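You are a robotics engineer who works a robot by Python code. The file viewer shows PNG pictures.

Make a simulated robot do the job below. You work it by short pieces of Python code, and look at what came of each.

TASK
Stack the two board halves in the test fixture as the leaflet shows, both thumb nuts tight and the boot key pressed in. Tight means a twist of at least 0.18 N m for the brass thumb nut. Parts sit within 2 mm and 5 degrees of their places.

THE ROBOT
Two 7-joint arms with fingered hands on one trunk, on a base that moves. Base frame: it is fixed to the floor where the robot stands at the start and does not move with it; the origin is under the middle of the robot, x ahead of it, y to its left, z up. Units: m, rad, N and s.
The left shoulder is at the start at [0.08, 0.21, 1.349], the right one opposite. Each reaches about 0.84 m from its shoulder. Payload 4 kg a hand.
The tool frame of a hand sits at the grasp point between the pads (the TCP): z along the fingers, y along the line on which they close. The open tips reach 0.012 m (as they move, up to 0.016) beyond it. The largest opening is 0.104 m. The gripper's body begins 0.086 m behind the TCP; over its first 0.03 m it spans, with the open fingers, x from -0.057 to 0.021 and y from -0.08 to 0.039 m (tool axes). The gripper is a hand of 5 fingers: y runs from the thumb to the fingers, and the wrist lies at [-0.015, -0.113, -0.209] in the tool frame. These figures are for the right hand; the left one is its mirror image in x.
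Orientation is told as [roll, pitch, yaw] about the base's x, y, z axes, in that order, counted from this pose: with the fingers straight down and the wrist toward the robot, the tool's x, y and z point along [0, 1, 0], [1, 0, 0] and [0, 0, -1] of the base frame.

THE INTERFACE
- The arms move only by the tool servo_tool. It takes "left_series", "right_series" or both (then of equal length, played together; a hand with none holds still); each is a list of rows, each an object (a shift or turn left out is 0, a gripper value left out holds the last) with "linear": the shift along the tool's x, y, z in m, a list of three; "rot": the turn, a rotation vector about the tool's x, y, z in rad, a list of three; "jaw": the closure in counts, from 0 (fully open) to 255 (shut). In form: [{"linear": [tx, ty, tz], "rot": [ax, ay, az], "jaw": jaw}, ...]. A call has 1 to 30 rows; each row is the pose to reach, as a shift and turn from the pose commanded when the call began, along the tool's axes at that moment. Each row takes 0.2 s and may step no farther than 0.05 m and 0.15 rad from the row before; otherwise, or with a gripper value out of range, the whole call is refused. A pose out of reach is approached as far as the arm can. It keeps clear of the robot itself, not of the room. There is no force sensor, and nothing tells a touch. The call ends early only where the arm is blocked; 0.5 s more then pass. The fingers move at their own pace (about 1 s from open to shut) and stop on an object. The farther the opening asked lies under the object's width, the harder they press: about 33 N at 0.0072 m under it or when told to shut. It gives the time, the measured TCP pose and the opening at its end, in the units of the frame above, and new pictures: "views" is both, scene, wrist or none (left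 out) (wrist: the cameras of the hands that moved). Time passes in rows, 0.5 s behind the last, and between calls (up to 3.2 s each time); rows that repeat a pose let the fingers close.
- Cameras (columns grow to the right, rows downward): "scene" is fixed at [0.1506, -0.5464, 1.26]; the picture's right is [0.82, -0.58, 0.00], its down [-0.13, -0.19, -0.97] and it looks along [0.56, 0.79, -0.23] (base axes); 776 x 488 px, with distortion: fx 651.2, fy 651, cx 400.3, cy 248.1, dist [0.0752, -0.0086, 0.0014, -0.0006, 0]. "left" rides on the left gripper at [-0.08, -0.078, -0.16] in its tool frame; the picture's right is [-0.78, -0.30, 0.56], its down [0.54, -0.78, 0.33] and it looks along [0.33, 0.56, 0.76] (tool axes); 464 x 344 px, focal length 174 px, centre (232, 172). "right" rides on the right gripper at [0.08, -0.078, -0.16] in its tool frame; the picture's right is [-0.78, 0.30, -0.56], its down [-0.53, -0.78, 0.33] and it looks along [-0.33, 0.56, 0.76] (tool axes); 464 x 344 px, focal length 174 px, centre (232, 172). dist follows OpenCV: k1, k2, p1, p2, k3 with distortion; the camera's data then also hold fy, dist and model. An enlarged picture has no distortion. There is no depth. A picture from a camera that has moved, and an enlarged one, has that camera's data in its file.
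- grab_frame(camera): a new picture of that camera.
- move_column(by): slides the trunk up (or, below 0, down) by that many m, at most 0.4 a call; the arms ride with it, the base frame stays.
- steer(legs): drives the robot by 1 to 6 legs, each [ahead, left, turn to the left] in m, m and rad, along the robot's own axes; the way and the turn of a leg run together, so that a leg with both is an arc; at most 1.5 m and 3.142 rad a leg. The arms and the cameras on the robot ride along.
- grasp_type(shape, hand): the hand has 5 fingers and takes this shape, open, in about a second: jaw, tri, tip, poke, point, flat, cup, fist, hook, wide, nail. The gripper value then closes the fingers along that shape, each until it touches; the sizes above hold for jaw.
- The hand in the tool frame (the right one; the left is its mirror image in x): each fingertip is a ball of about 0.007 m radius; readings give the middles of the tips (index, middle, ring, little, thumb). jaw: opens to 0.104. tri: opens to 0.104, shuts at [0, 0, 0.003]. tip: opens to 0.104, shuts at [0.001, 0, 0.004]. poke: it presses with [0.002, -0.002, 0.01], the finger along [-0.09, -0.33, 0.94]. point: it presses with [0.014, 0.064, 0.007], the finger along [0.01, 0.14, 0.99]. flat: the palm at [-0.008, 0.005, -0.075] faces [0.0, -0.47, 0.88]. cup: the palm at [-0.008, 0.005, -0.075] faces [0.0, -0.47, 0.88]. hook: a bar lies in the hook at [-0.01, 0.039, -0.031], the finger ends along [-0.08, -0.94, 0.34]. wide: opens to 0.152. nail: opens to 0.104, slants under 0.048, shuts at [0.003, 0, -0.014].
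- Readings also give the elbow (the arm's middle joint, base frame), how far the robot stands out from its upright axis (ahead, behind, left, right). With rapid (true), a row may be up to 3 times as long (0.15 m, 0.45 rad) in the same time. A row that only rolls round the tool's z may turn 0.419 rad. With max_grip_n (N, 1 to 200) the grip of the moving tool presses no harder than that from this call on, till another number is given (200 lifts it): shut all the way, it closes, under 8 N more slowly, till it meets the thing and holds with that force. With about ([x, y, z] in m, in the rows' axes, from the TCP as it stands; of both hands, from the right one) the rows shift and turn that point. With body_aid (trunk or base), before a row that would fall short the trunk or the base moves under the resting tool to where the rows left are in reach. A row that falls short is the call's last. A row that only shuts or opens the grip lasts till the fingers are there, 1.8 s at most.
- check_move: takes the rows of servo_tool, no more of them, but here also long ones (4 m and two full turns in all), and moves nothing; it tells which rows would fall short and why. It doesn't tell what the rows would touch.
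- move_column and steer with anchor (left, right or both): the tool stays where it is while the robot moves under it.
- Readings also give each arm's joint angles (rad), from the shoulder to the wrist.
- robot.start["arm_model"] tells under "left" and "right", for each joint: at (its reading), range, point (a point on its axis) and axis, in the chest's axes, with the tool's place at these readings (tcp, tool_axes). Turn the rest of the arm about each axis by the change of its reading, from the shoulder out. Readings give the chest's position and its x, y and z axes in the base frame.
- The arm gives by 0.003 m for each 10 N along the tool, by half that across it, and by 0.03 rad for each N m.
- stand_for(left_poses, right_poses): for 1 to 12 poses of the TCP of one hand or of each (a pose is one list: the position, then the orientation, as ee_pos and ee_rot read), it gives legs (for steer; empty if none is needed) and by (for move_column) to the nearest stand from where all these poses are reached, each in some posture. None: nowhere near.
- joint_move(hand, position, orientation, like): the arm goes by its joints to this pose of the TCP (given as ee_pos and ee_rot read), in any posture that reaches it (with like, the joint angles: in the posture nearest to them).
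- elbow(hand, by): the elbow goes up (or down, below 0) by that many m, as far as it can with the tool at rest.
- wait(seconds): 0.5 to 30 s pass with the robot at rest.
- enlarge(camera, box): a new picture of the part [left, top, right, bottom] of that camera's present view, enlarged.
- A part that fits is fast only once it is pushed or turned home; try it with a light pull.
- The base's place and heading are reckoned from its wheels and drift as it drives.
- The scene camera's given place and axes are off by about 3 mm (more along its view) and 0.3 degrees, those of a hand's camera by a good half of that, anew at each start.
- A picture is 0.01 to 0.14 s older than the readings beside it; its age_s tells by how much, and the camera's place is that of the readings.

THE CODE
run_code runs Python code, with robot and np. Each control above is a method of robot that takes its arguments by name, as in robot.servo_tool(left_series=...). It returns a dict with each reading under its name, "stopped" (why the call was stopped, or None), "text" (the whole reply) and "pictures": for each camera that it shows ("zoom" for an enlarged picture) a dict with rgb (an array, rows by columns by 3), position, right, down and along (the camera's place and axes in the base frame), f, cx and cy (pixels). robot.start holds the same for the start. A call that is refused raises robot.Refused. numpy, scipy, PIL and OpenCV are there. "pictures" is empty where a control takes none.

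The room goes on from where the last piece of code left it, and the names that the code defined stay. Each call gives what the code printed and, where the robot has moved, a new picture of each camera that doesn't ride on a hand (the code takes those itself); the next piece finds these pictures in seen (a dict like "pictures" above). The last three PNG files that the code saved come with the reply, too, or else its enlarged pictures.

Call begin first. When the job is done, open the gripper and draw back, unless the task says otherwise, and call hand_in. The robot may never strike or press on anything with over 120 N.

Request:
begin()

```text
The code runs in /workdir/runs/start0.
t: 0.0
left_ee_pos: [0.3512, 0.3111, 1.1147]
left_ee_rot: [-0.001, 0.001, 0.0]
left_finger_gap: 0.1037
left_shape: jaw
left_fingertips: [[-0.0059, 0.0586, 0.0033], [0.0109, 0.0582, 0.0038], [0.0273, 0.0589, 0.0007], [0.0435, 0.0573, -0.0189], [-0.0003, -0.0585, 0.002]]
left_joint angles: [0.909, 0.29, -0.298, 2.344, 0.48, -2.007, -0.257]
left_elbow: [0.1161, 0.2654, 1.0569]
right_ee_pos: [0.4242, -0.0551, 1.1021]
right_ee_rot: [-0.002, 0.003, 0.002]
right_finger_gap: 0.1039
right_shape: jaw
right_fingertips: [[0.006, 0.0579, 0.0027], [-0.0113, 0.0585, 0.0044], [-0.0282, 0.0587, 0.0009], [-0.0432, 0.0561, -0.0189], [-0.0003, -0.059, 0.0023]]
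right_joint angles: [-0.571, 0.393, 0.03, 2.075, -0.344, -1.876, 0.337]
right_elbow: [0.1636, -0.1609, 1.0667]
trunk travel left (down, up): [-0.724, 0.116]
robot x, y, heading: [0.0034, 0.0009, -0.001]
stands out: [0.5, 0.27, 0.374, 0.298]
chest position: [0.0024, 0.0011, 1.3489]
chest axes: [[1.0, 0.0, -0.0017], [0.0, 1.0, -0.0007], [0.0017, 0.0007, 1.0]]
at 0 s; pictures: scene
```

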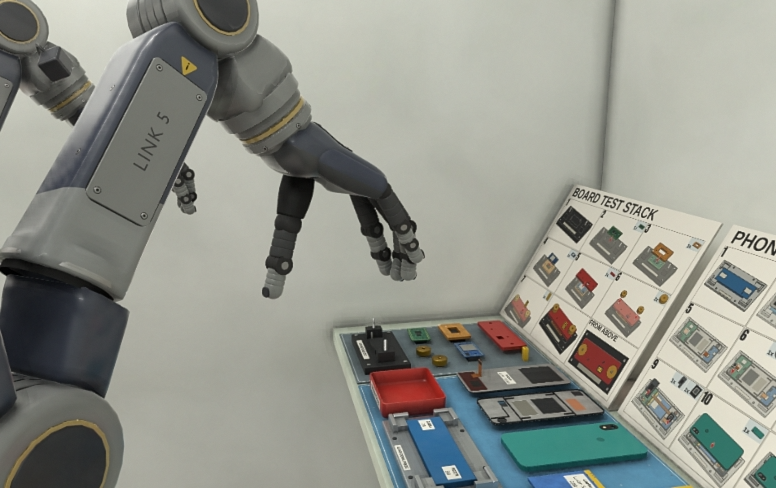

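```python
from PIL import Image
def save(p,name): Image.fromarray(p['rgb']).save(name)
r=robot.enlarge(camera='scene',box=[495,175,725,405]); save(r['pictures']['zoom'],'a.png')
r=robot.enlarge(camera='scene',box=[335,295,555,415]); save(r['pictures']['zoom'],'b.png')
print(r['text'])
print(robot.start['arm_model'])
print(robot.start.keys())
```

```text
3.54 times; it has an f, cx and cy of its own
{'left': {'at': [0.91001, 0.29042, -0.29758, 2.34485, 0.47944, -2.00748, -0.25709], 'range': [[-1.8675, 1.8675], [-1.15192, 2.16421], [-2.56563, 2.56563], [0.03491, 2.56563], [-2.86234, 2.86234], [-2.00713, 2.00713], [-3.00197, 3.00197]], 'point': [[0.0775, 0.209, 0.0704], [0.0776, 0.209, 0.0004], [0.0936, 0.2294, -0.0858], [0.115, 0.2662, -0.2924], [0.1439, 0.2774, -0.1994], [0.2343, 0.3243, -0.0227], [0.2766, 0.3243, -0.0785]], 'axis': [[-0.0017, -0.0007, 1.0], [0.7895, -0.6138, 0.0009], [-0.1774, -0.2267, 0.9577], [0.5825, -0.8086, -0.0835], [-0.4432, -0.2298, -0.8664], [0.2024, -0.9673, 0.153], [-0.6038, -0.0003, 0.7972]], 'slides': [False, False, False, False, False, False, False], 'tcp': [0.3483, 0.3094, -0.2316], 'tool_axes': [[0.0003, 1.0, 0.0005], [1.0, -0.0003, 0.0025], [0.0025, 0.0005, -1.0]]}, 'right': {'at': [-0.57142, 0.39322, 0.0295, 2.07607, -0.34331, -1.87605, 0.33615], 'range': [[-1.8675, 1.8675], [-1.15192, 2.16421], [-2.56563, 2.56563], [0.03491, 2.56563], [-2.86234, 2.86234], [-2.00713, 2.00713], [-3.00197, 3.00197]], 'point': [[0.0775, -0.211, 0.0701], [0.0776, -0.211, 0.0001], [0.1068, -0.1923, -0.083], [0.159, -0.1581, -0.2845], [0.1971, -0.1361, -0.1969], [0.3065, -0.072, -0.0371], [0.3488, -0.072, -0.0929]], 'axis': [[0.0017, 0.0007, -1.0], [0.5408, -0.8412, 0.0003], [0.324, 0.2079, -0.923], [0.5176, -0.8556, -0.011], [0.5362, 0.3143, 0.7834], [0.263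, -0.9441, 0.1987], [0.6038, 0.0004, -0.7971]], 'slides': [False, False, False, False, False, False, False], 'tcp': [0.4205, -0.0569, -0.246], 'tool_axes': [[0.0, 1.0, 0.0005], [1.0, 0.0, 0.0025], [0.0025, 0.0005, -1.0]]}}
dict_keys(['stopped', 'text', 't', 'left_ee_pos', 'left_ee_rot', 'left_finger_gap', 'left_shape', 'left_fingertips', 'left_joint angles', 'left_elbow', 'right_ee_pos', 'right_ee_rot', 'right_finger_gap', 'right_shape', 'right_fingertips', 'right_joint angles', 'right_elbow', 'trunk travel left (down, up)', 'robot x, y, heading', 'stands out', 'chest position', 'chest axes', 'pictures', 'arm_model'])
at 0 s; pictures: a.png, b.png
```

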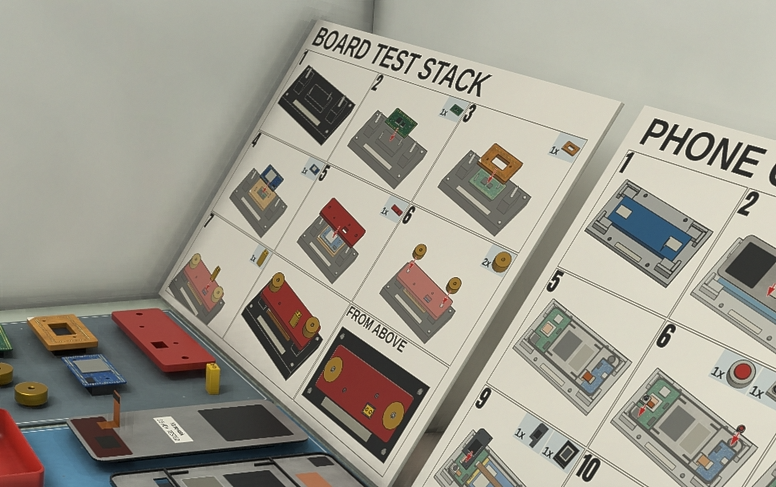

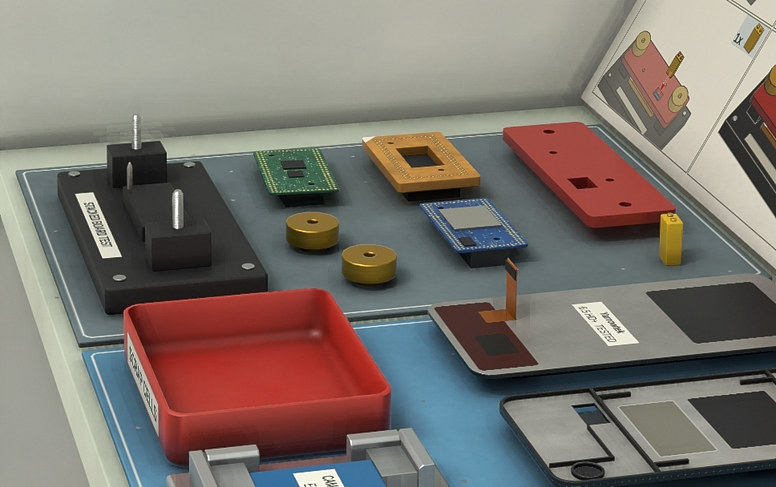

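```python
def zoom(cam,box,name):
    r=robot.enlarge(camera=cam,box=box); p=r['pictures']['zoom']; save(p,name); return p
zoom('scene',[550,185,710,290],'a.png')
zoom('scene',[500,240,660,345],'b.png')
zoom('scene',[500,290,660,400],'c.png')
```

```text
at 0 s; pictures: a.png, b.png, c.png
```

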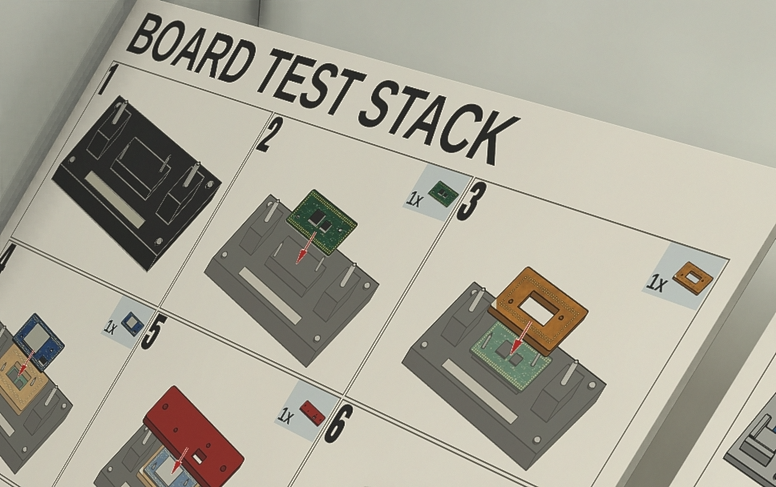

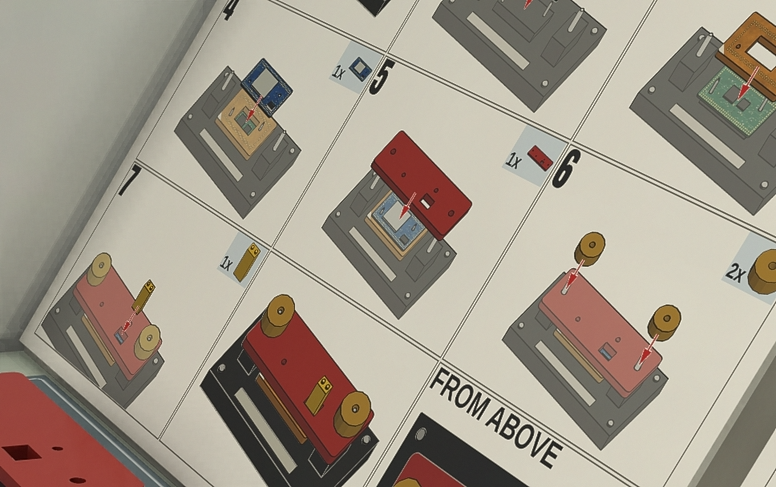

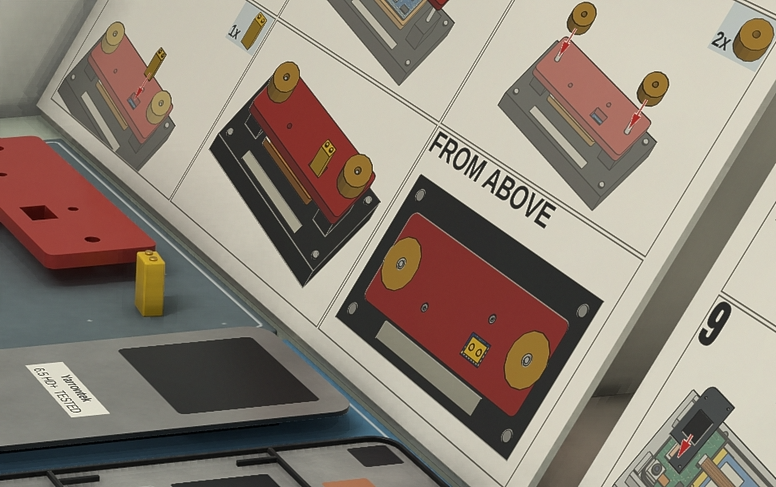

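```python
for c in ['left','right']:
    r=robot.grab_frame(camera=c); p=r['pictures'][c]; Image.fromarray(p['rgb']).resize((928,688),Image.LANCZOS).save(c+'.png')
    print({k:v for k,v in p.items() if k!='rgb'})
print({k:v for k,v in robot.start['pictures']['scene'].items() if k!='rgb'})
```

```text
{'position': array([0.2741, 0.2313, 1.2763]), 'right': array([-0.2952, -0.7771, -0.5558]), 'down': array([-0.7781,  0.533 , -0.3321]), 'along': array([ 0.5544,  0.3344, -0.7621]), 'f': 173.8, 'cx': 232.0, 'cy': 172.0, 'age_s': 0.025}
{'position': array([0.3478, 0.0239, 1.2607]), 'right': array([ 0.297 , -0.7756,  0.5569]), 'down': array([-0.7766, -0.5356, -0.3317]), 'along': array([ 0.5556, -0.3341, -0.7615]), 'f': 173.8, 'cx': 232.0, 'cy': 172.0, 'age_s': 0.024}
{'position': array([ 0.1506, -0.5464,  1.26  ]), 'right': array([ 0.817 , -0.5767,  0.    ]), 'down': array([-0.1344, -0.1904, -0.9725]), 'along': array([ 0.5608,  0.7945, -0.2331]), 'f': 651.2, 'cx': 400.3, 'cy': 248.1, 'fy': 651.0, 'dist': array([ 0.0752, -0.0086,  0.0014, -0.0006,  0.    ]), 'model': 'radial', 'age_s': 0.086}
at 0 s; pictures: left.png, right.png
```

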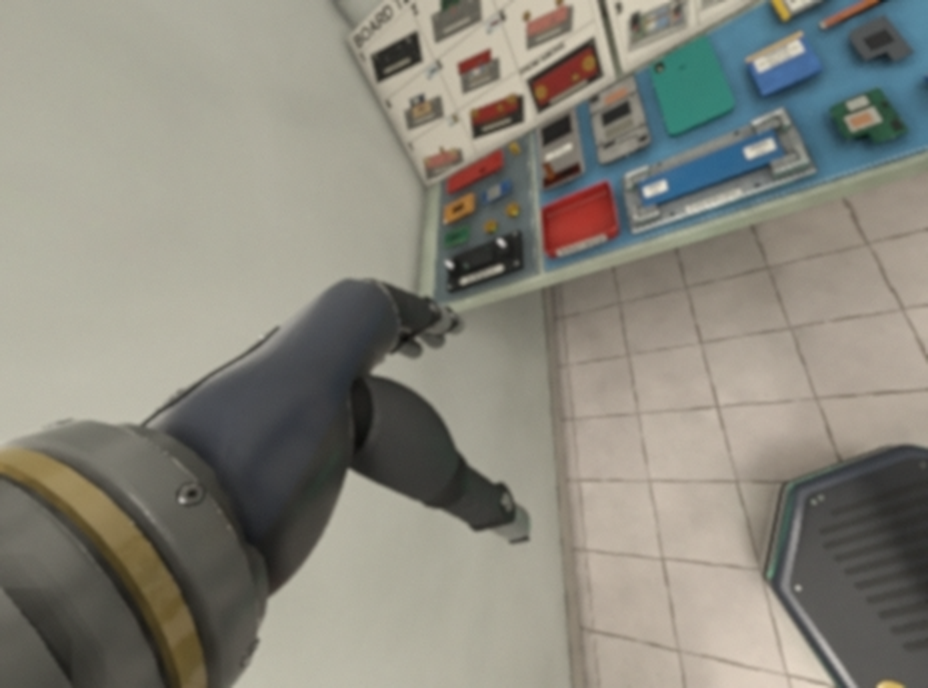

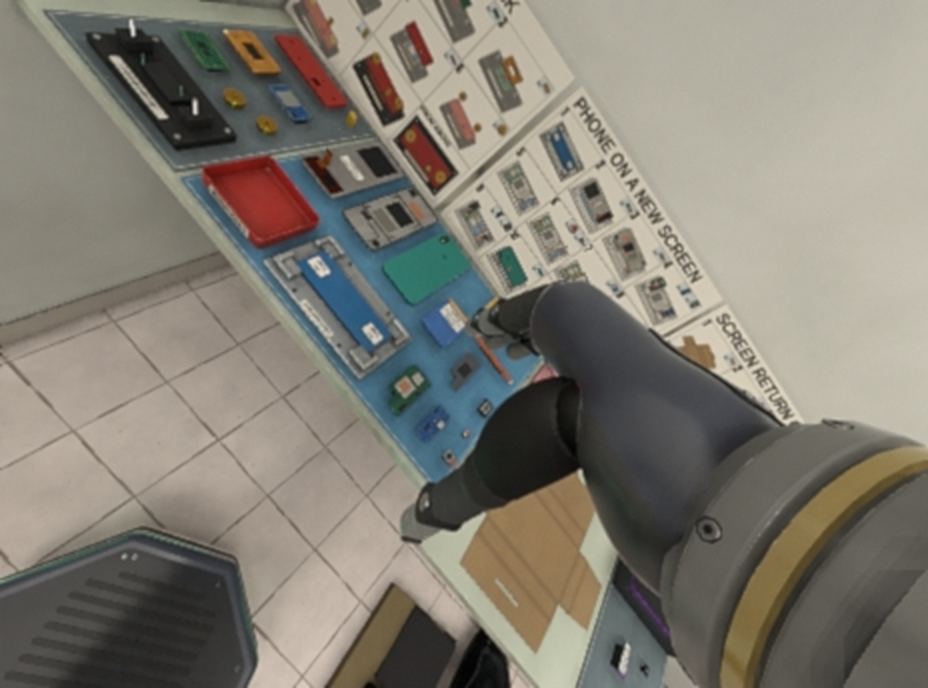

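```python
import cv2
from scipy.spatial.transform import Rotation as Rot
np.set_printoptions(precision=4,suppress=True,linewidth=150)
def ray(p,u,v):
    if 'dist' in p and p.get('dist') is not None and np.any(p['dist']):
        K=np.array([[p['f'],0,p['cx']],[0,p.get('fy',p['f']),p['cy']],[0,0,1]])
        x,y=cv2.undistortPoints(np.array([[[u,v]]],float),K,np.array(p['dist']))[0,0]
    else:
        x=(u-p['cx'])/p['f']; y=(v-p['cy'])/p.get('fy',p['f'])
    d=np.array(p['along'])+x*np.array(p['right'])+y*np.array(p['down'])
    return np.array(p['position']),d/np.linalg.norm(d)
def onz(p,u,v,z):
    o,d=ray(p,u,v); return o+d*(z-o[2])/d[2]
def tri(obs):
    A=np.zeros((3,3));b=np.zeros(3)
    R=[ray(*o) for o in obs]
    for o,d in R:
        M=np.eye(3)-np.outer(d,d);A+=M;b+=M@o
    X=np.linalg.solve(A,b)
    return X,[round(float(np.linalg.norm(np.cross(X-o,d)))*1000,2) for o,d in R]
def proj(p,X):
    q=np.array(X)-p['position']; z=q@p['along']; x=q@p['right']/z; y=q@p['down']/z
    if p.get('dist') is not None and np.any(p['dist']):
        k1,k2,p1,p2,k3=p['dist']; r2=x*x+y*y; s=1+k1*r2+k2*r2*r2
        x,y=x*s+2*p1*x*y+p2*(r2+2*x*x), y*s+p1*(r2+2*y*y)+2*p2*x*y
    return np.array([p['cx']+p['f']*x,p['cy']+p.get('fy',p['f'])*y])
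S0=zoom('scene',[335,295,555,415],'a.png')
R0=zoom('right',[30,0,190,90],'b.png')
L0=zoom('left',[195,60,305,160],'c.png')
for p in (S0,R0,L0): print({k:v for k,v in p.items() if k!='rgb'},p['rgb'].shape)
```

```text
{'position': array([ 0.1506, -0.5464,  1.26  ]), 'right': array([ 0.817 , -0.5767,  0.    ]), 'down': array([-0.1344, -0.1904, -0.9725]), 'along': array([ 0.5608,  0.7945, -0.2331]), 'f': 2304.8, 'cx': 230.6, 'cy': -132.5, 'age_s': 0.086} (487, 776, 3)
{'position': array([0.3478, 0.0239, 1.2607]), 'right': array([ 0.297 , -0.7756,  0.5569]), 'down': array([-0.7766, -0.5356, -0.3317]), 'along': array([ 0.5556, -0.3341, -0.7615]), 'f': 504.0, 'cx': 585.8, 'cy': 498.8, 'age_s': 0.024} (344, 464, 3)
{'position': array([0.2741, 0.2313, 1.2763]), 'right': array([-0.2952, -0.7771, -0.5558]), 'down': array([-0.7781,  0.533 , -0.3321]), 'along': array([ 0.5544,  0.3344, -0.7621]), 'f': 597.8, 'cx': 170.1, 'cy': 385.3, 'age_s': 0.025} (344, 464, 3)
at 0 s; pictures: a.png, b.png, c.png
```

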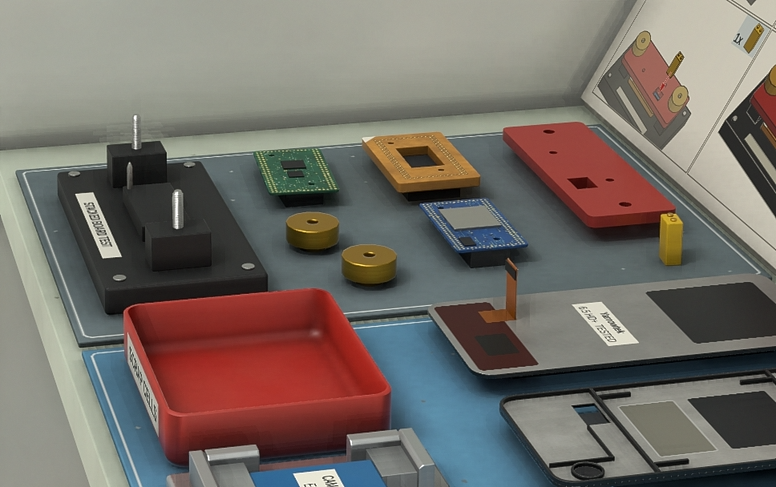

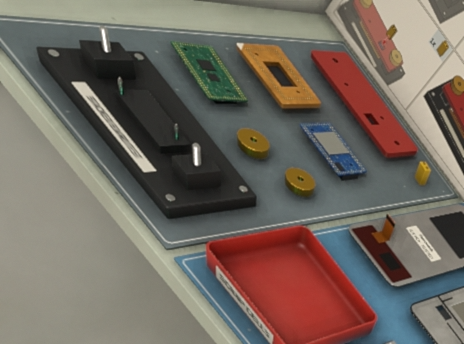

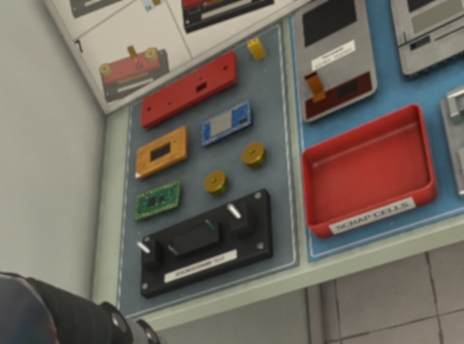

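```python
F={'nutA':[(313,221),(254,139),(216,181)],'nutB':[(370,254),(300.5,178),(254,153)],
'studL':[(136,115),(103,28),(139,242)],'studR':[(177,190),(196,144),(229,206)],
'screwNL':[(74,174),(53,52),(146,286)],'screwNR':[(119,278),(170,198),(261,246)],'screwFR':[(248,266),(243,189),(258,196)],
'key':[(672,217),(424,165),(254,41)],'redsq':[(582,183),(372,119),(202,87)]}
for k,v in F.items():
    print(k,*tri([(p,*x) for p,x in zip((S0,R0,L0),v)]))
```

```text
nutA [0.7902 0.2922 0.8298] [1.23, 1.87, 1.17]
nutB [0.7871 0.2438 0.8299] [1.38, 1.97, 1.29]
studL [0.7494 0.3875 0.8652] [1.32, 2.09, 0.86]
studR [0.708  0.2878 0.8659] [0.82, 1.2, 0.47]
screwNL [0.7274 0.413  0.8304] [1.41, 2.22, 1.05]
screwNR [0.6735 0.2851 0.8317] [1.25, 1.57, 0.59]
screwFR [0.7303 0.2628 0.8312] [1.13, 1.53, 0.53]
key [0.9194 0.1785 0.8397] [1.54, 3.5, 2.18]
redsq [0.9317 0.2514 0.8313] [0.71, 1.69, 1.22]
at 0 s; pictures: none, as the robot has not moved
```

```python
import time
SC=robot.start['pictures']['scene']
Lf=robot.grab_frame(camera='left')['pictures']['left']; Rf=robot.grab_frame(camera='right')['pictures']['right']
U=np.array([0.9236,-0.3835,0]);V=np.array([0.3835,0.9236,0])
def uv(X): return np.array([X@U,X@V,X[2]])
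print('wall floor L',uv(onz(Lf,556/2,300/2,0)),uv(onz(Lf,590/2,680/2,0)))
print('wall floor R',uv(onz(Rf,5/2,346/2,0)),uv(onz(Rf,230/2,275/2,0)))
print('table edge L',uv(onz(Lf,560/2,283/2,.815)),uv(onz(Lf,920/2,160/2,.815)))
print('table left edge',uv(onz(L0,105,115,.815)),uv(onz(L0,92,290,.815)))
print('table corner',uv(onz(SC,333,328,.815)))
print('leaflet foot',uv(onz(L0,105,115,.815)),uv(onz(SC,606,408,.815)))
print('leaflet top left',uv(tri([(SC,574,183),(Lf,348/2,40/2)])[0]))
print('leaflet top right',uv(tri([(SC,724,222),(Rf,577/2,82/2)])[0]))
print('base',uv(onz(Lf,780/2,485/2,.3)),uv(onz(Lf,765/2,578/2,.3)))
```

```text
wall floor L [ 0.9112  0.7264 -0.    ] [-0.3316  0.7238  0.    ]
wall floor R [0.2139 0.7404 0.    ] [0.7336 0.7058 0.    ]
table edge L [0.4619 0.4575 0.815 ] [0.4821 0.0834 0.815 ]
table left edge [0.8324 0.7574 0.815 ] [0.5468 0.7529 0.815 ]
table corner [0.4831 0.7456 0.815 ]
leaflet foot [0.8324 0.7574 0.815 ] [0.8284 0.3362 0.815 ]
leaflet top left [0.9736 0.7492 1.081 ]
leaflet top right [0.9743 0.3224 1.0823]
base [0.187  0.2106 0.3   ] [0.021  0.2738 0.3   ]
at 0 s; pictures: none, as the robot has not moved
```

```python
RB=np.array([[0,1,0],[1,0,0],[0,0,-1.]]).T
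def Rof(rpy): return Rot.from_euler('xyz',rpy).as_matrix()@RB
def rpyof(R): return Rot.from_matrix(R@RB.T).as_euler('xyz')
last=dict(robot.start)
def upd(r):
    global last
    last=r
    if r.get('stopped'): print('STOPPED:',r['stopped'])
    return r
def pose(h,r=None):
    r=r or last
    return np.array(r[h+'_ee_pos']),Rof(r[h+'_ee_rot'])
CMD={h:pose(h) for h in('left','right')}
def rows_to(h,P,R,step=0.03,rstep=0.1,jaw=None,hold=0,frm=None):
    p0,R0_=frm or CMD[h]
    d=R0_.T@(np.array(P)-p0); rv=Rot.from_matrix(R0_.T@R).as_rotvec()
    n=max(1,int(np.ceil(max(np.linalg.norm(d)/step,np.linalg.norm(rv)/rstep)-1e-9)))
    rows=[]
    for i in list(range(1,n+1))+[n]*hold:
        w={'linear':(d*i/n).tolist(),'rot':(rv*i/n).tolist()}
        if jaw is not None: w['jaw']=jaw
        rows.append(w)
    return rows
def go(h,P=None,R=None,step=0.03,rstep=0.1,jaw=None,hold=0,**kw):
    P=CMD[h][0] if P is None else np.array(P,float); R=CMD[h][1] if R is None else R
    rows=rows_to(h,P,R,step,rstep,jaw,hold)
    assert len(rows)<=30,len(rows)
    r=upd(robot.servo_tool(**{h+'_series':rows},**kw))
    if r.get('stopped'): CMD[h]=pose(h); print(r['text'])
    else: CMD[h]=(P,R)
    return r
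r=go('left',[0.36,0.22,1.11],Rof([0,0,0])); print(r['text'])
r=upd(robot.steer(legs=[[0,0,-0.392],[0.14,0.33,0]])); print(r['text'])
```

```text
t: 1.9
left_ee_pos: [0.3618, 0.2181, 1.1103]
left_ee_rot: [-0.001, 0.001, 0.0]
left_finger_gap: 0.1037
left_shape: jaw
left_fingertips: [[-0.0059, 0.0586, 0.0033], [0.0109, 0.0582, 0.0038], [0.0273, 0.0589, 0.0007], [0.0435, 0.0573, -0.0189], [-0.0003, -0.0585, 0.002]]
left_joint angles: [0.63, 0.218, -0.52, 2.431, 0.173, -1.965, 0.035]
left_elbow: [0.1137, 0.2474, 1.0551]
right_ee_pos: [0.424, -0.0556, 1.1021]
right_ee_rot: [-0.002, 0.003, 0.002]
right_finger_gap: 0.1039
right_shape: jaw
right_fingertips: [[0.006, 0.0579, 0.0027], [-0.0113, 0.0585, 0.0044], [-0.0282, 0.0587, 0.0009], [-0.0432, 0.0561, -0.0189], [-0.0003, -0.059, 0.0023]]
right_joint angles: [-0.571, 0.394, 0.03, 2.075, -0.344, -1.878, 0.335]
right_elbow: [0.1636, -0.1609, 1.0667]
left joints allow a turn about the tool's z of: [4.189, -0.175]
trunk travel left (down, up): [-0.724, 0.116]
robot x, y, heading: [0.0034, 0.0009, -0.001]
stands out: [0.5, 0.27, 0.301, 0.299]
chest position: [0.0025, 0.0007, 1.3489]
chest axes: [[1.0, 0.0, -0.0018], [0.0, 1.0, -0.0004], [0.0018, 0.0004, 1.0]]
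t: 5.9
left_ee_pos: [0.6759, 0.3188, 1.1104]
left_ee_rot: [-0.001, 0.003, -0.396]
left_finger_gap: 0.1037
left_shape: jaw
left_fingertips: [[-0.0059, 0.0586, 0.0033], [0.0109, 0.0582, 0.0038], [0.0273, 0.0589, 0.0007], [0.0435, 0.0573, -0.0189], [-0.0003, -0.0585, 0.002]]
left_joint angles: [0.63, 0.218, -0.518, 2.429, 0.173, -1.965, 0.035]
left_elbow: [0.4567, 0.4362, 1.0516]
right_ee_pos: [0.6273, 0.0403, 1.1022]
right_ee_rot: [-0.002, 0.001, -0.395]
right_finger_gap: 0.1039
right_shape: jaw
right_fingertips: [[0.006, 0.0579, 0.0027], [-0.0113, 0.0585, 0.0044], [-0.0282, 0.0587, 0.0009], [-0.0432, 0.0561, -0.0189], [-0.0003, -0.059, 0.0023]]
right_joint angles: [-0.571, 0.394, 0.03, 2.075, -0.344, -1.878, 0.335]
right_elbow: [0.3449, 0.0494, 1.0658]
trunk travel left (down, up): [-0.724, 0.116]
robot x, y, heading: [0.2508, 0.2564, -0.399]
stands out: [0.501, 0.27, 0.302, 0.298]
chest position: [0.2596, 0.2556, 1.3494]
chest axes: [[0.9228, -0.3853, -0.0021], [0.3853, 0.9228, -0.0013], [0.0025, 0.0004, 1.0]]
at 6 s; pictures: scene
```

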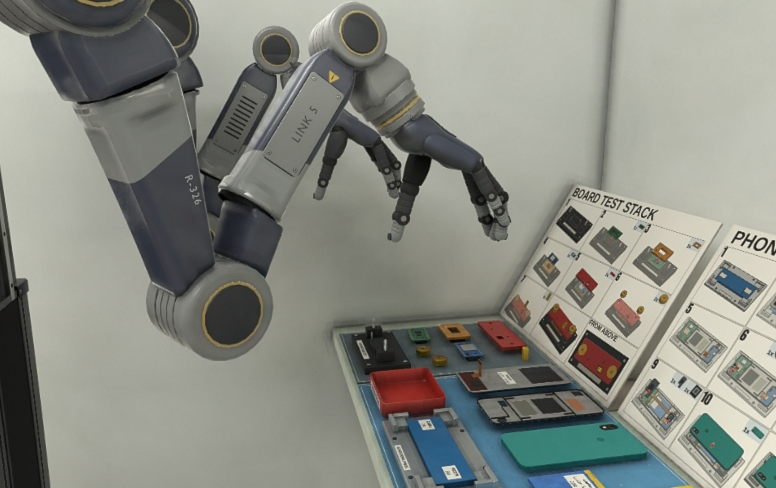

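```python
CMD={h:pose(h) for h in('left','right')}
TH=np.arctan2(U[1],U[0]); RT=Rot.from_euler('z',TH).as_matrix()
U=RT[:,0];V=RT[:,1]
def W(u,v=None,z=None):
    return RT@(np.array(u,float) if v is None else np.array([u,v,z],float))
def uv(X): return RT.T@np.array(X)
def Rt(roll=0,pitch=0,yaw=0): return RT@Rof(np.radians([roll,pitch,yaw]))
def tr(R): return np.degrees(rpyof(RT.T@R))
def st(h):
    p,R=pose(h); print(h,'uvz',uv(p),'rpy',tr(R).round(2),'gap',last[h+'_finger_gap'],'elbow',uv(last[h+'_elbow']).round(3),'q',last[h+'_joint angles'])
def grab(c,name=None,scale=2):
    p=robot.grab_frame(camera=c)['pictures'][c]
    if name:
        im=Image.fromarray(p['rgb']); s=scale if c!='scene' else 1
        im.resize((im.width*s,im.height*s),Image.LANCZOS).save(name)
    return p
st('left');st('right')
Lf=grab('left','a.png');Rf=grab('right','b.png')
```

```text
left uvz [0.502  0.5536 1.1104] rpy [-0.06  0.17 -0.14] gap 0.1037 elbow [0.255 0.578 1.052] q [0.63, 0.218, -0.518, 2.429, 0.173, -1.965, 0.035]
right uvz [0.5639 0.2778 1.1022] rpy [-0.11  0.06 -0.08] gap 0.1039 elbow [0.3   0.178 1.066] q [-0.571, 0.394, 0.03, 2.075, -0.344, -1.878, 0.335]
at 6 s; pictures: a.png, b.png
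```

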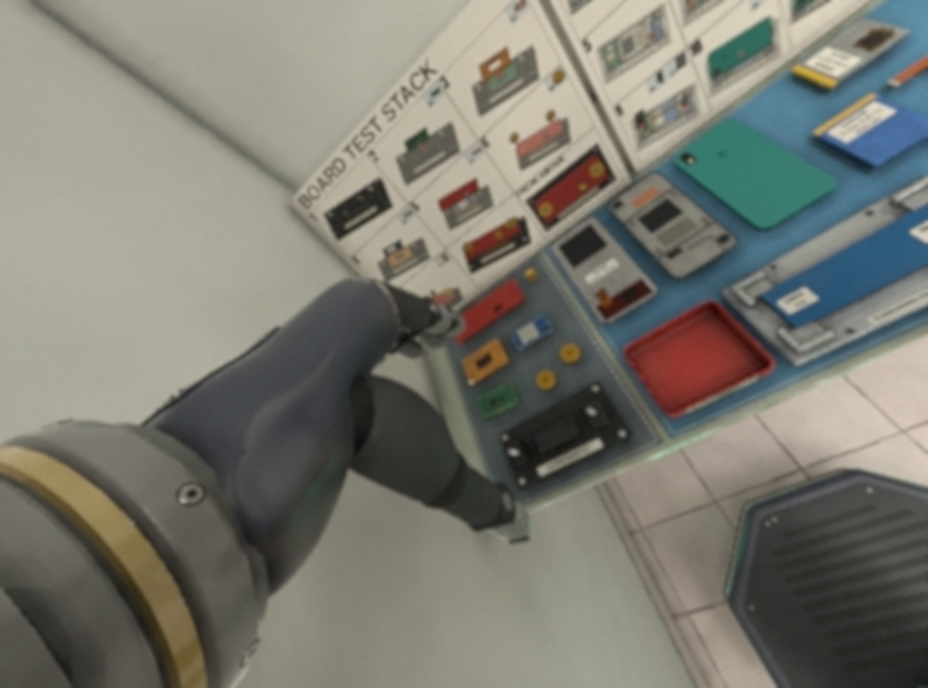

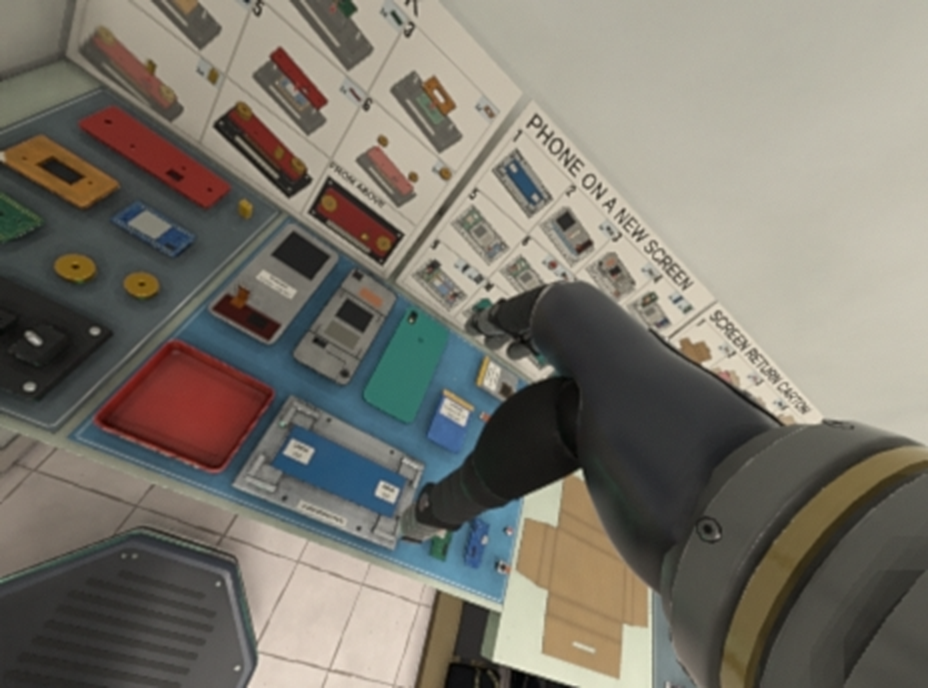

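```python
def projN(p,X):
    q=np.asarray(X,float)-p['position']; z=q@p['along']; x=q@p['right']/z; y=q@p['down']/z
    if p.get('dist') is not None and np.any(p['dist']):
        k1,k2,p1,p2,k3=p['dist']; r2=x*x+y*y; s=1+k1*r2+k2*r2*r2
        x,y=x*s+2*p1*x*y+p2*(r2+2*x*x), y*s+p1*(r2+2*y*y)+2*p2*x*y
    return np.stack([p['cx']+p['f']*x,p['cy']+p.get('fy',p['f'])*y],-1)
def fix(p,cam): return p   # calibration hook
def look(cam,pts,margin=2,minw=None):
    p=fix(grab(cam),cam); px=projN(p,np.array(pts)); H_,W_=p['rgb'].shape[:2]
    lo=px.min(0)-margin;hi=px.max(0)+margin; c=(lo+hi)/2
    w=max(hi[0]-lo[0],(hi[1]-lo[1])*W_/H_,minw or W_/6); w=min(w,W_); h=w*H_/W_
    l=np.clip(c[0]-w/2,0,W_-w); t=np.clip(c[1]-h/2,0,H_-h)
    box=[int(round(l)),int(round(t)),int(round(l+w)),int(round(t+h))]
    z=robot.enlarge(camera=cam,box=box)['pictures']['zoom']; z['cam']=cam
    return fix(z,cam)
def warp(p,o,ex,ey,w,h,res):
    xs=(np.arange(int(w/res))+.5)*res-w/2; ys=(np.arange(int(h/res))+.5)*res-h/2
    X=o+xs[None,:,None]*ex+ys[:,None,None]*ey
    px=(projN(p,X)-0.5).astype(np.float32)
    return cv2.remap(p['rgb'],px[...,0],px[...,1],cv2.INTER_CUBIC)
def rect(cam,o,ex,ey,w,h,res):
    p=look(cam,[o+a*w/2*ex+b*h/2*ey for a in(-1,1) for b in(-1,1)])
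    return warp(p,o,ex,ey,w,h,res),p
LTL=W(0.974,0.749,1.082); lex=-V; ley=W(0.83-0.974,0,0.82-1.082); ley/=np.linalg.norm(ley)
go('left',W(0.50,0.60,1.11),Rt())
rows=rows_to('right',W(0.66,0.36,1.02),Rt(0,-15,25)); print(robot.check_move(right_series=rows)['text'])
go('right',W(0.66,0.36,1.02),Rt(0,-15,25)); st('right');st('left')
grab('right','a.png')
im,p=rect('right',LTL+lex*.21+ley*.15,lex,ley,.44,.31,.0005); Image.fromarray(im).save('b.png')
```

```text
every row is in reach
right fingertips at the last pose, as now bent (base frame): [[0.802, 0.088, 1.032], [0.804, 0.071, 1.031], [0.804, 0.054, 1.035], [0.797, 0.039, 1.053], [0.689, 0.077, 1.003]]
right uvz [0.6602 0.3609 1.0189] rpy [  0.29 -14.73  25.07] gap 0.1038 elbow [0.277 0.153 1.056] q [-0.487, 0.293, 0.016, 1.684, -0.03, -1.072, 0.033]
left uvz [0.4991 0.6013 1.1117] rpy [-0.06  0.06 -0.14] gap 0.1037 elbow [0.251 0.588 1.053] q [0.77, 0.237, -0.384, 2.395, 0.335, -1.974, -0.134]
at 9 s; pictures: scene, a.png, b.png
```

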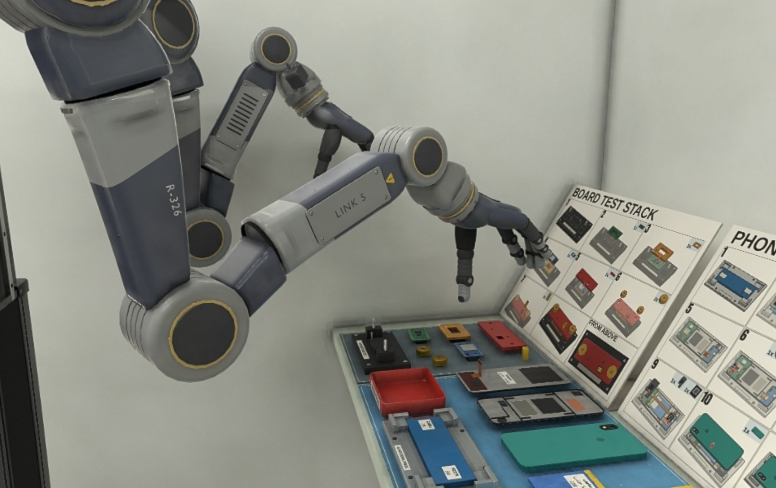

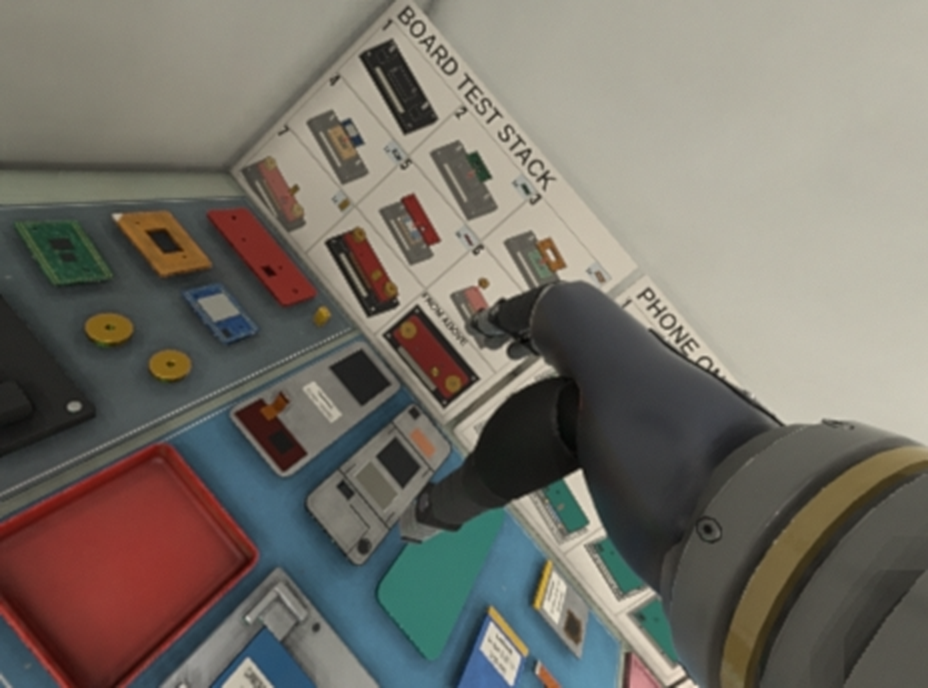

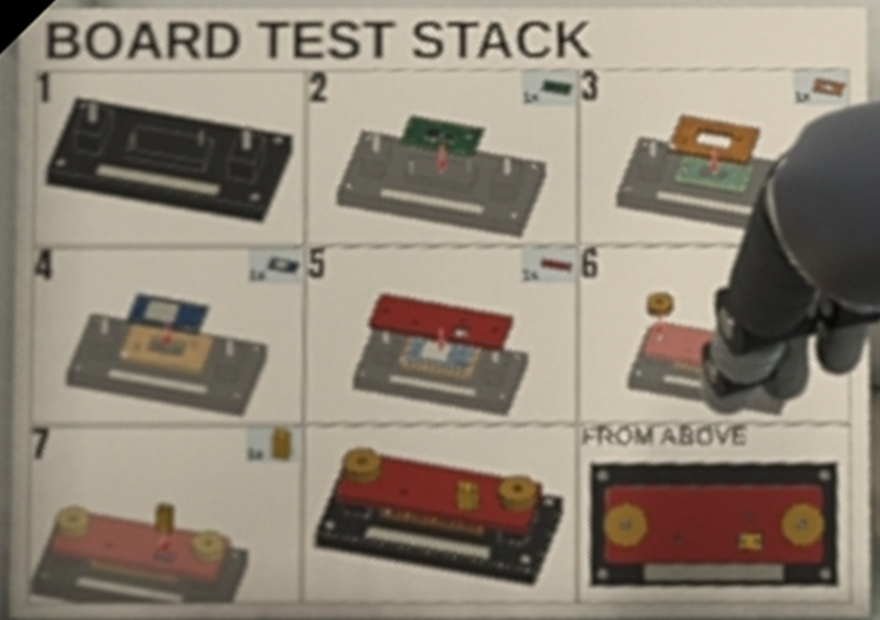

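```python
def leaf(x,y,w=.09,h=.065,cam='right',res=.00012):
    o=LTL+lex*(x*.0005-.01)+ley*(y*.0005-.005)
    return rect(cam,o,lex,ley,w,h,res)[0]
Image.fromarray(leaf(440,155)).save('a.png')
Image.fromarray(leaf(710,155)).save('b.png')
Image.fromarray(leaf(165,335)).save('c.png')
```

```text
at 9 s; pictures: a.png, b.png, c.png
```

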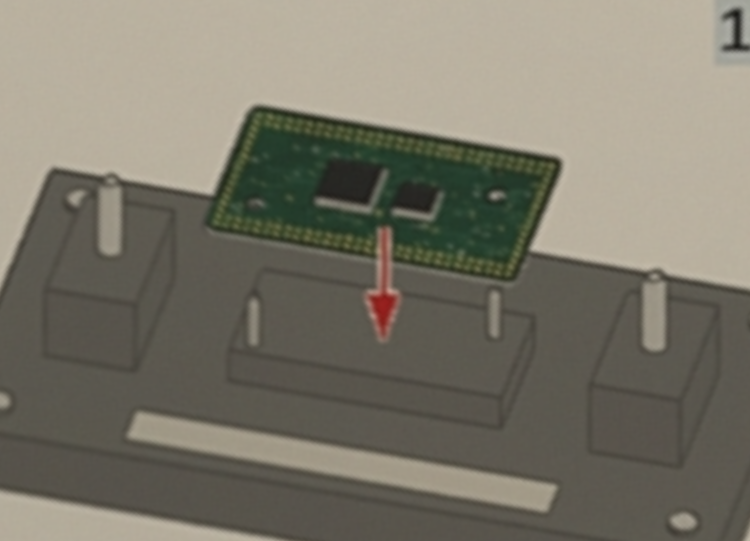

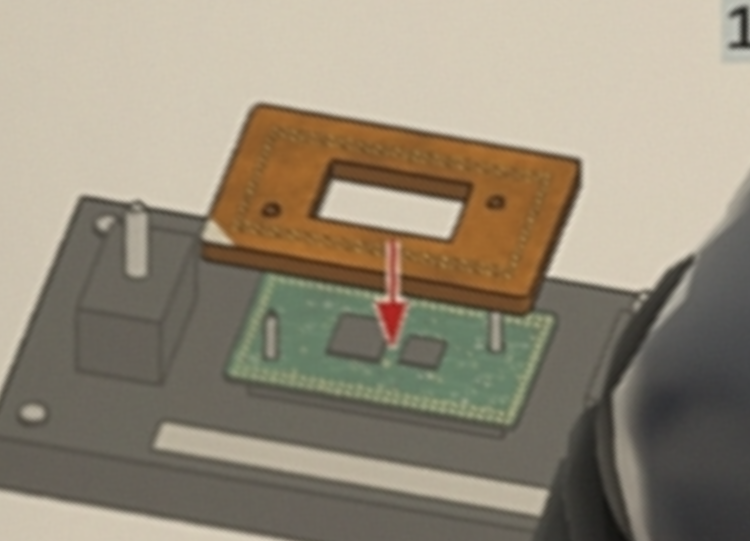

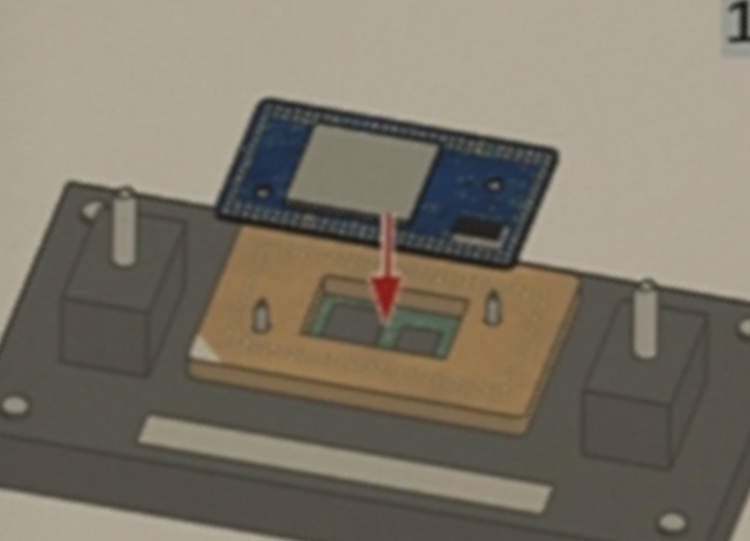

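```python
def top(cam,u,v,z,w,h,res=.0001):
    return rect(cam,W(u,v,z),-V,-U,w,h,res)
print(uv(onz(grab('right'),63/2,252/2,.83)),uv(onz(grab('right'),163/2,242/2,.832)),uv(onz(grab('right'),218/2,313/2,.83)),uv(onz(grab('right'),262/2,255/2,.832)))
Image.fromarray(top('right',.66,.645,.831,.09,.14,.00015)[0]).save('a.png')
Image.fromarray(top('right',.73,.555,.831,.10,.12,.00015)[0]).save('b.png')
Image.fromarray(leaf(715,520,.14,.08,res=.00016)).save('c.png')
```

```text
[0.6249 0.6481 0.83  ] [0.6917 0.6443 0.832 ] [0.6898 0.5585 0.83  ] [0.7698 0.6105 0.832 ]
at 9 s; pictures: a.png, b.png, c.png
```

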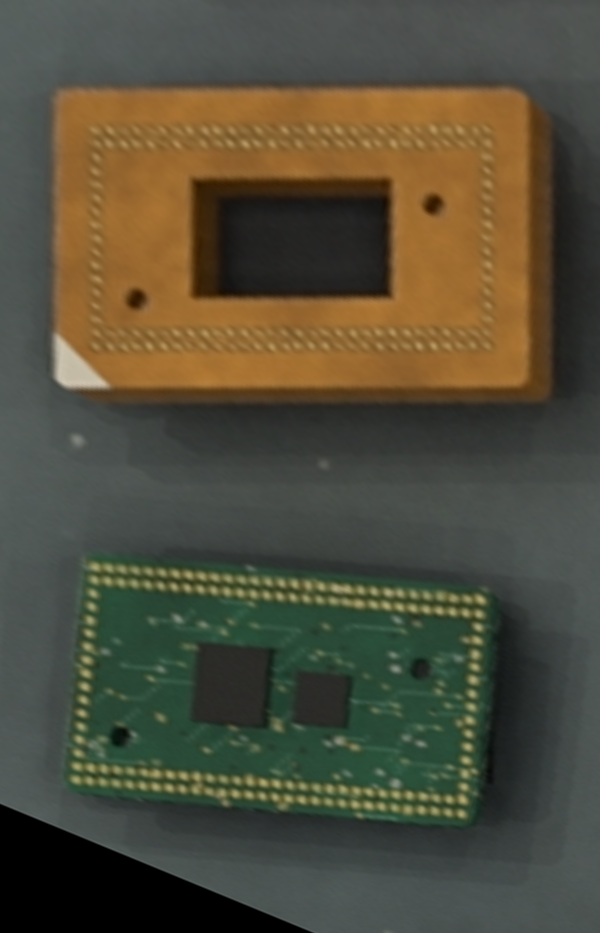

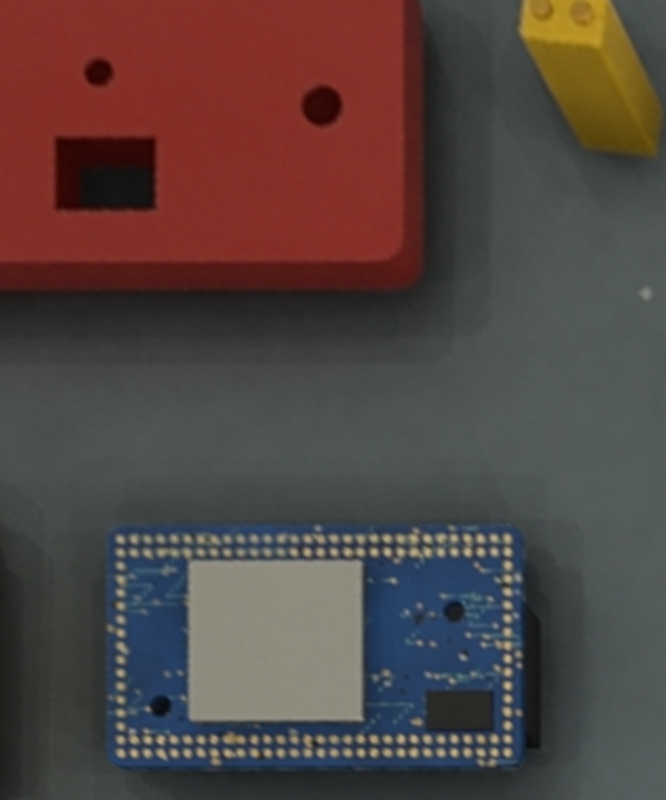

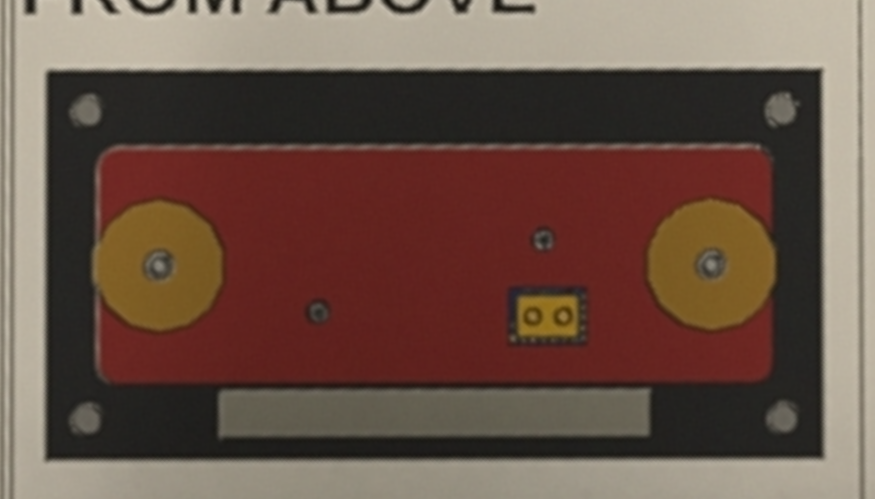

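```python
go('right',W(0.56,0.40,0.97),Rt(0,0,45)); st('right')
grab('right','a.png')
im,p=top('right',.5435,.591,.831,.16,.10,.00017); Image.fromarray(im).save('b.png')
FX=[W(.5435+a,.591+b,z) for a in(-.04,.04) for b in(-.08,.08) for z in(.82,.87)]
ps=look('scene',FX); save(ps,'c.png')
```

```text
right uvz [0.5583 0.3995 0.9689] rpy [ 0.11  0.06 45.12] gap 0.1038 elbow [0.264 0.148 1.052] q [-0.536, 0.243, -0.073, 1.693, 0.129, -1.297, -0.171]
at 10 s; pictures: scene, a.png, b.png, c.png
```

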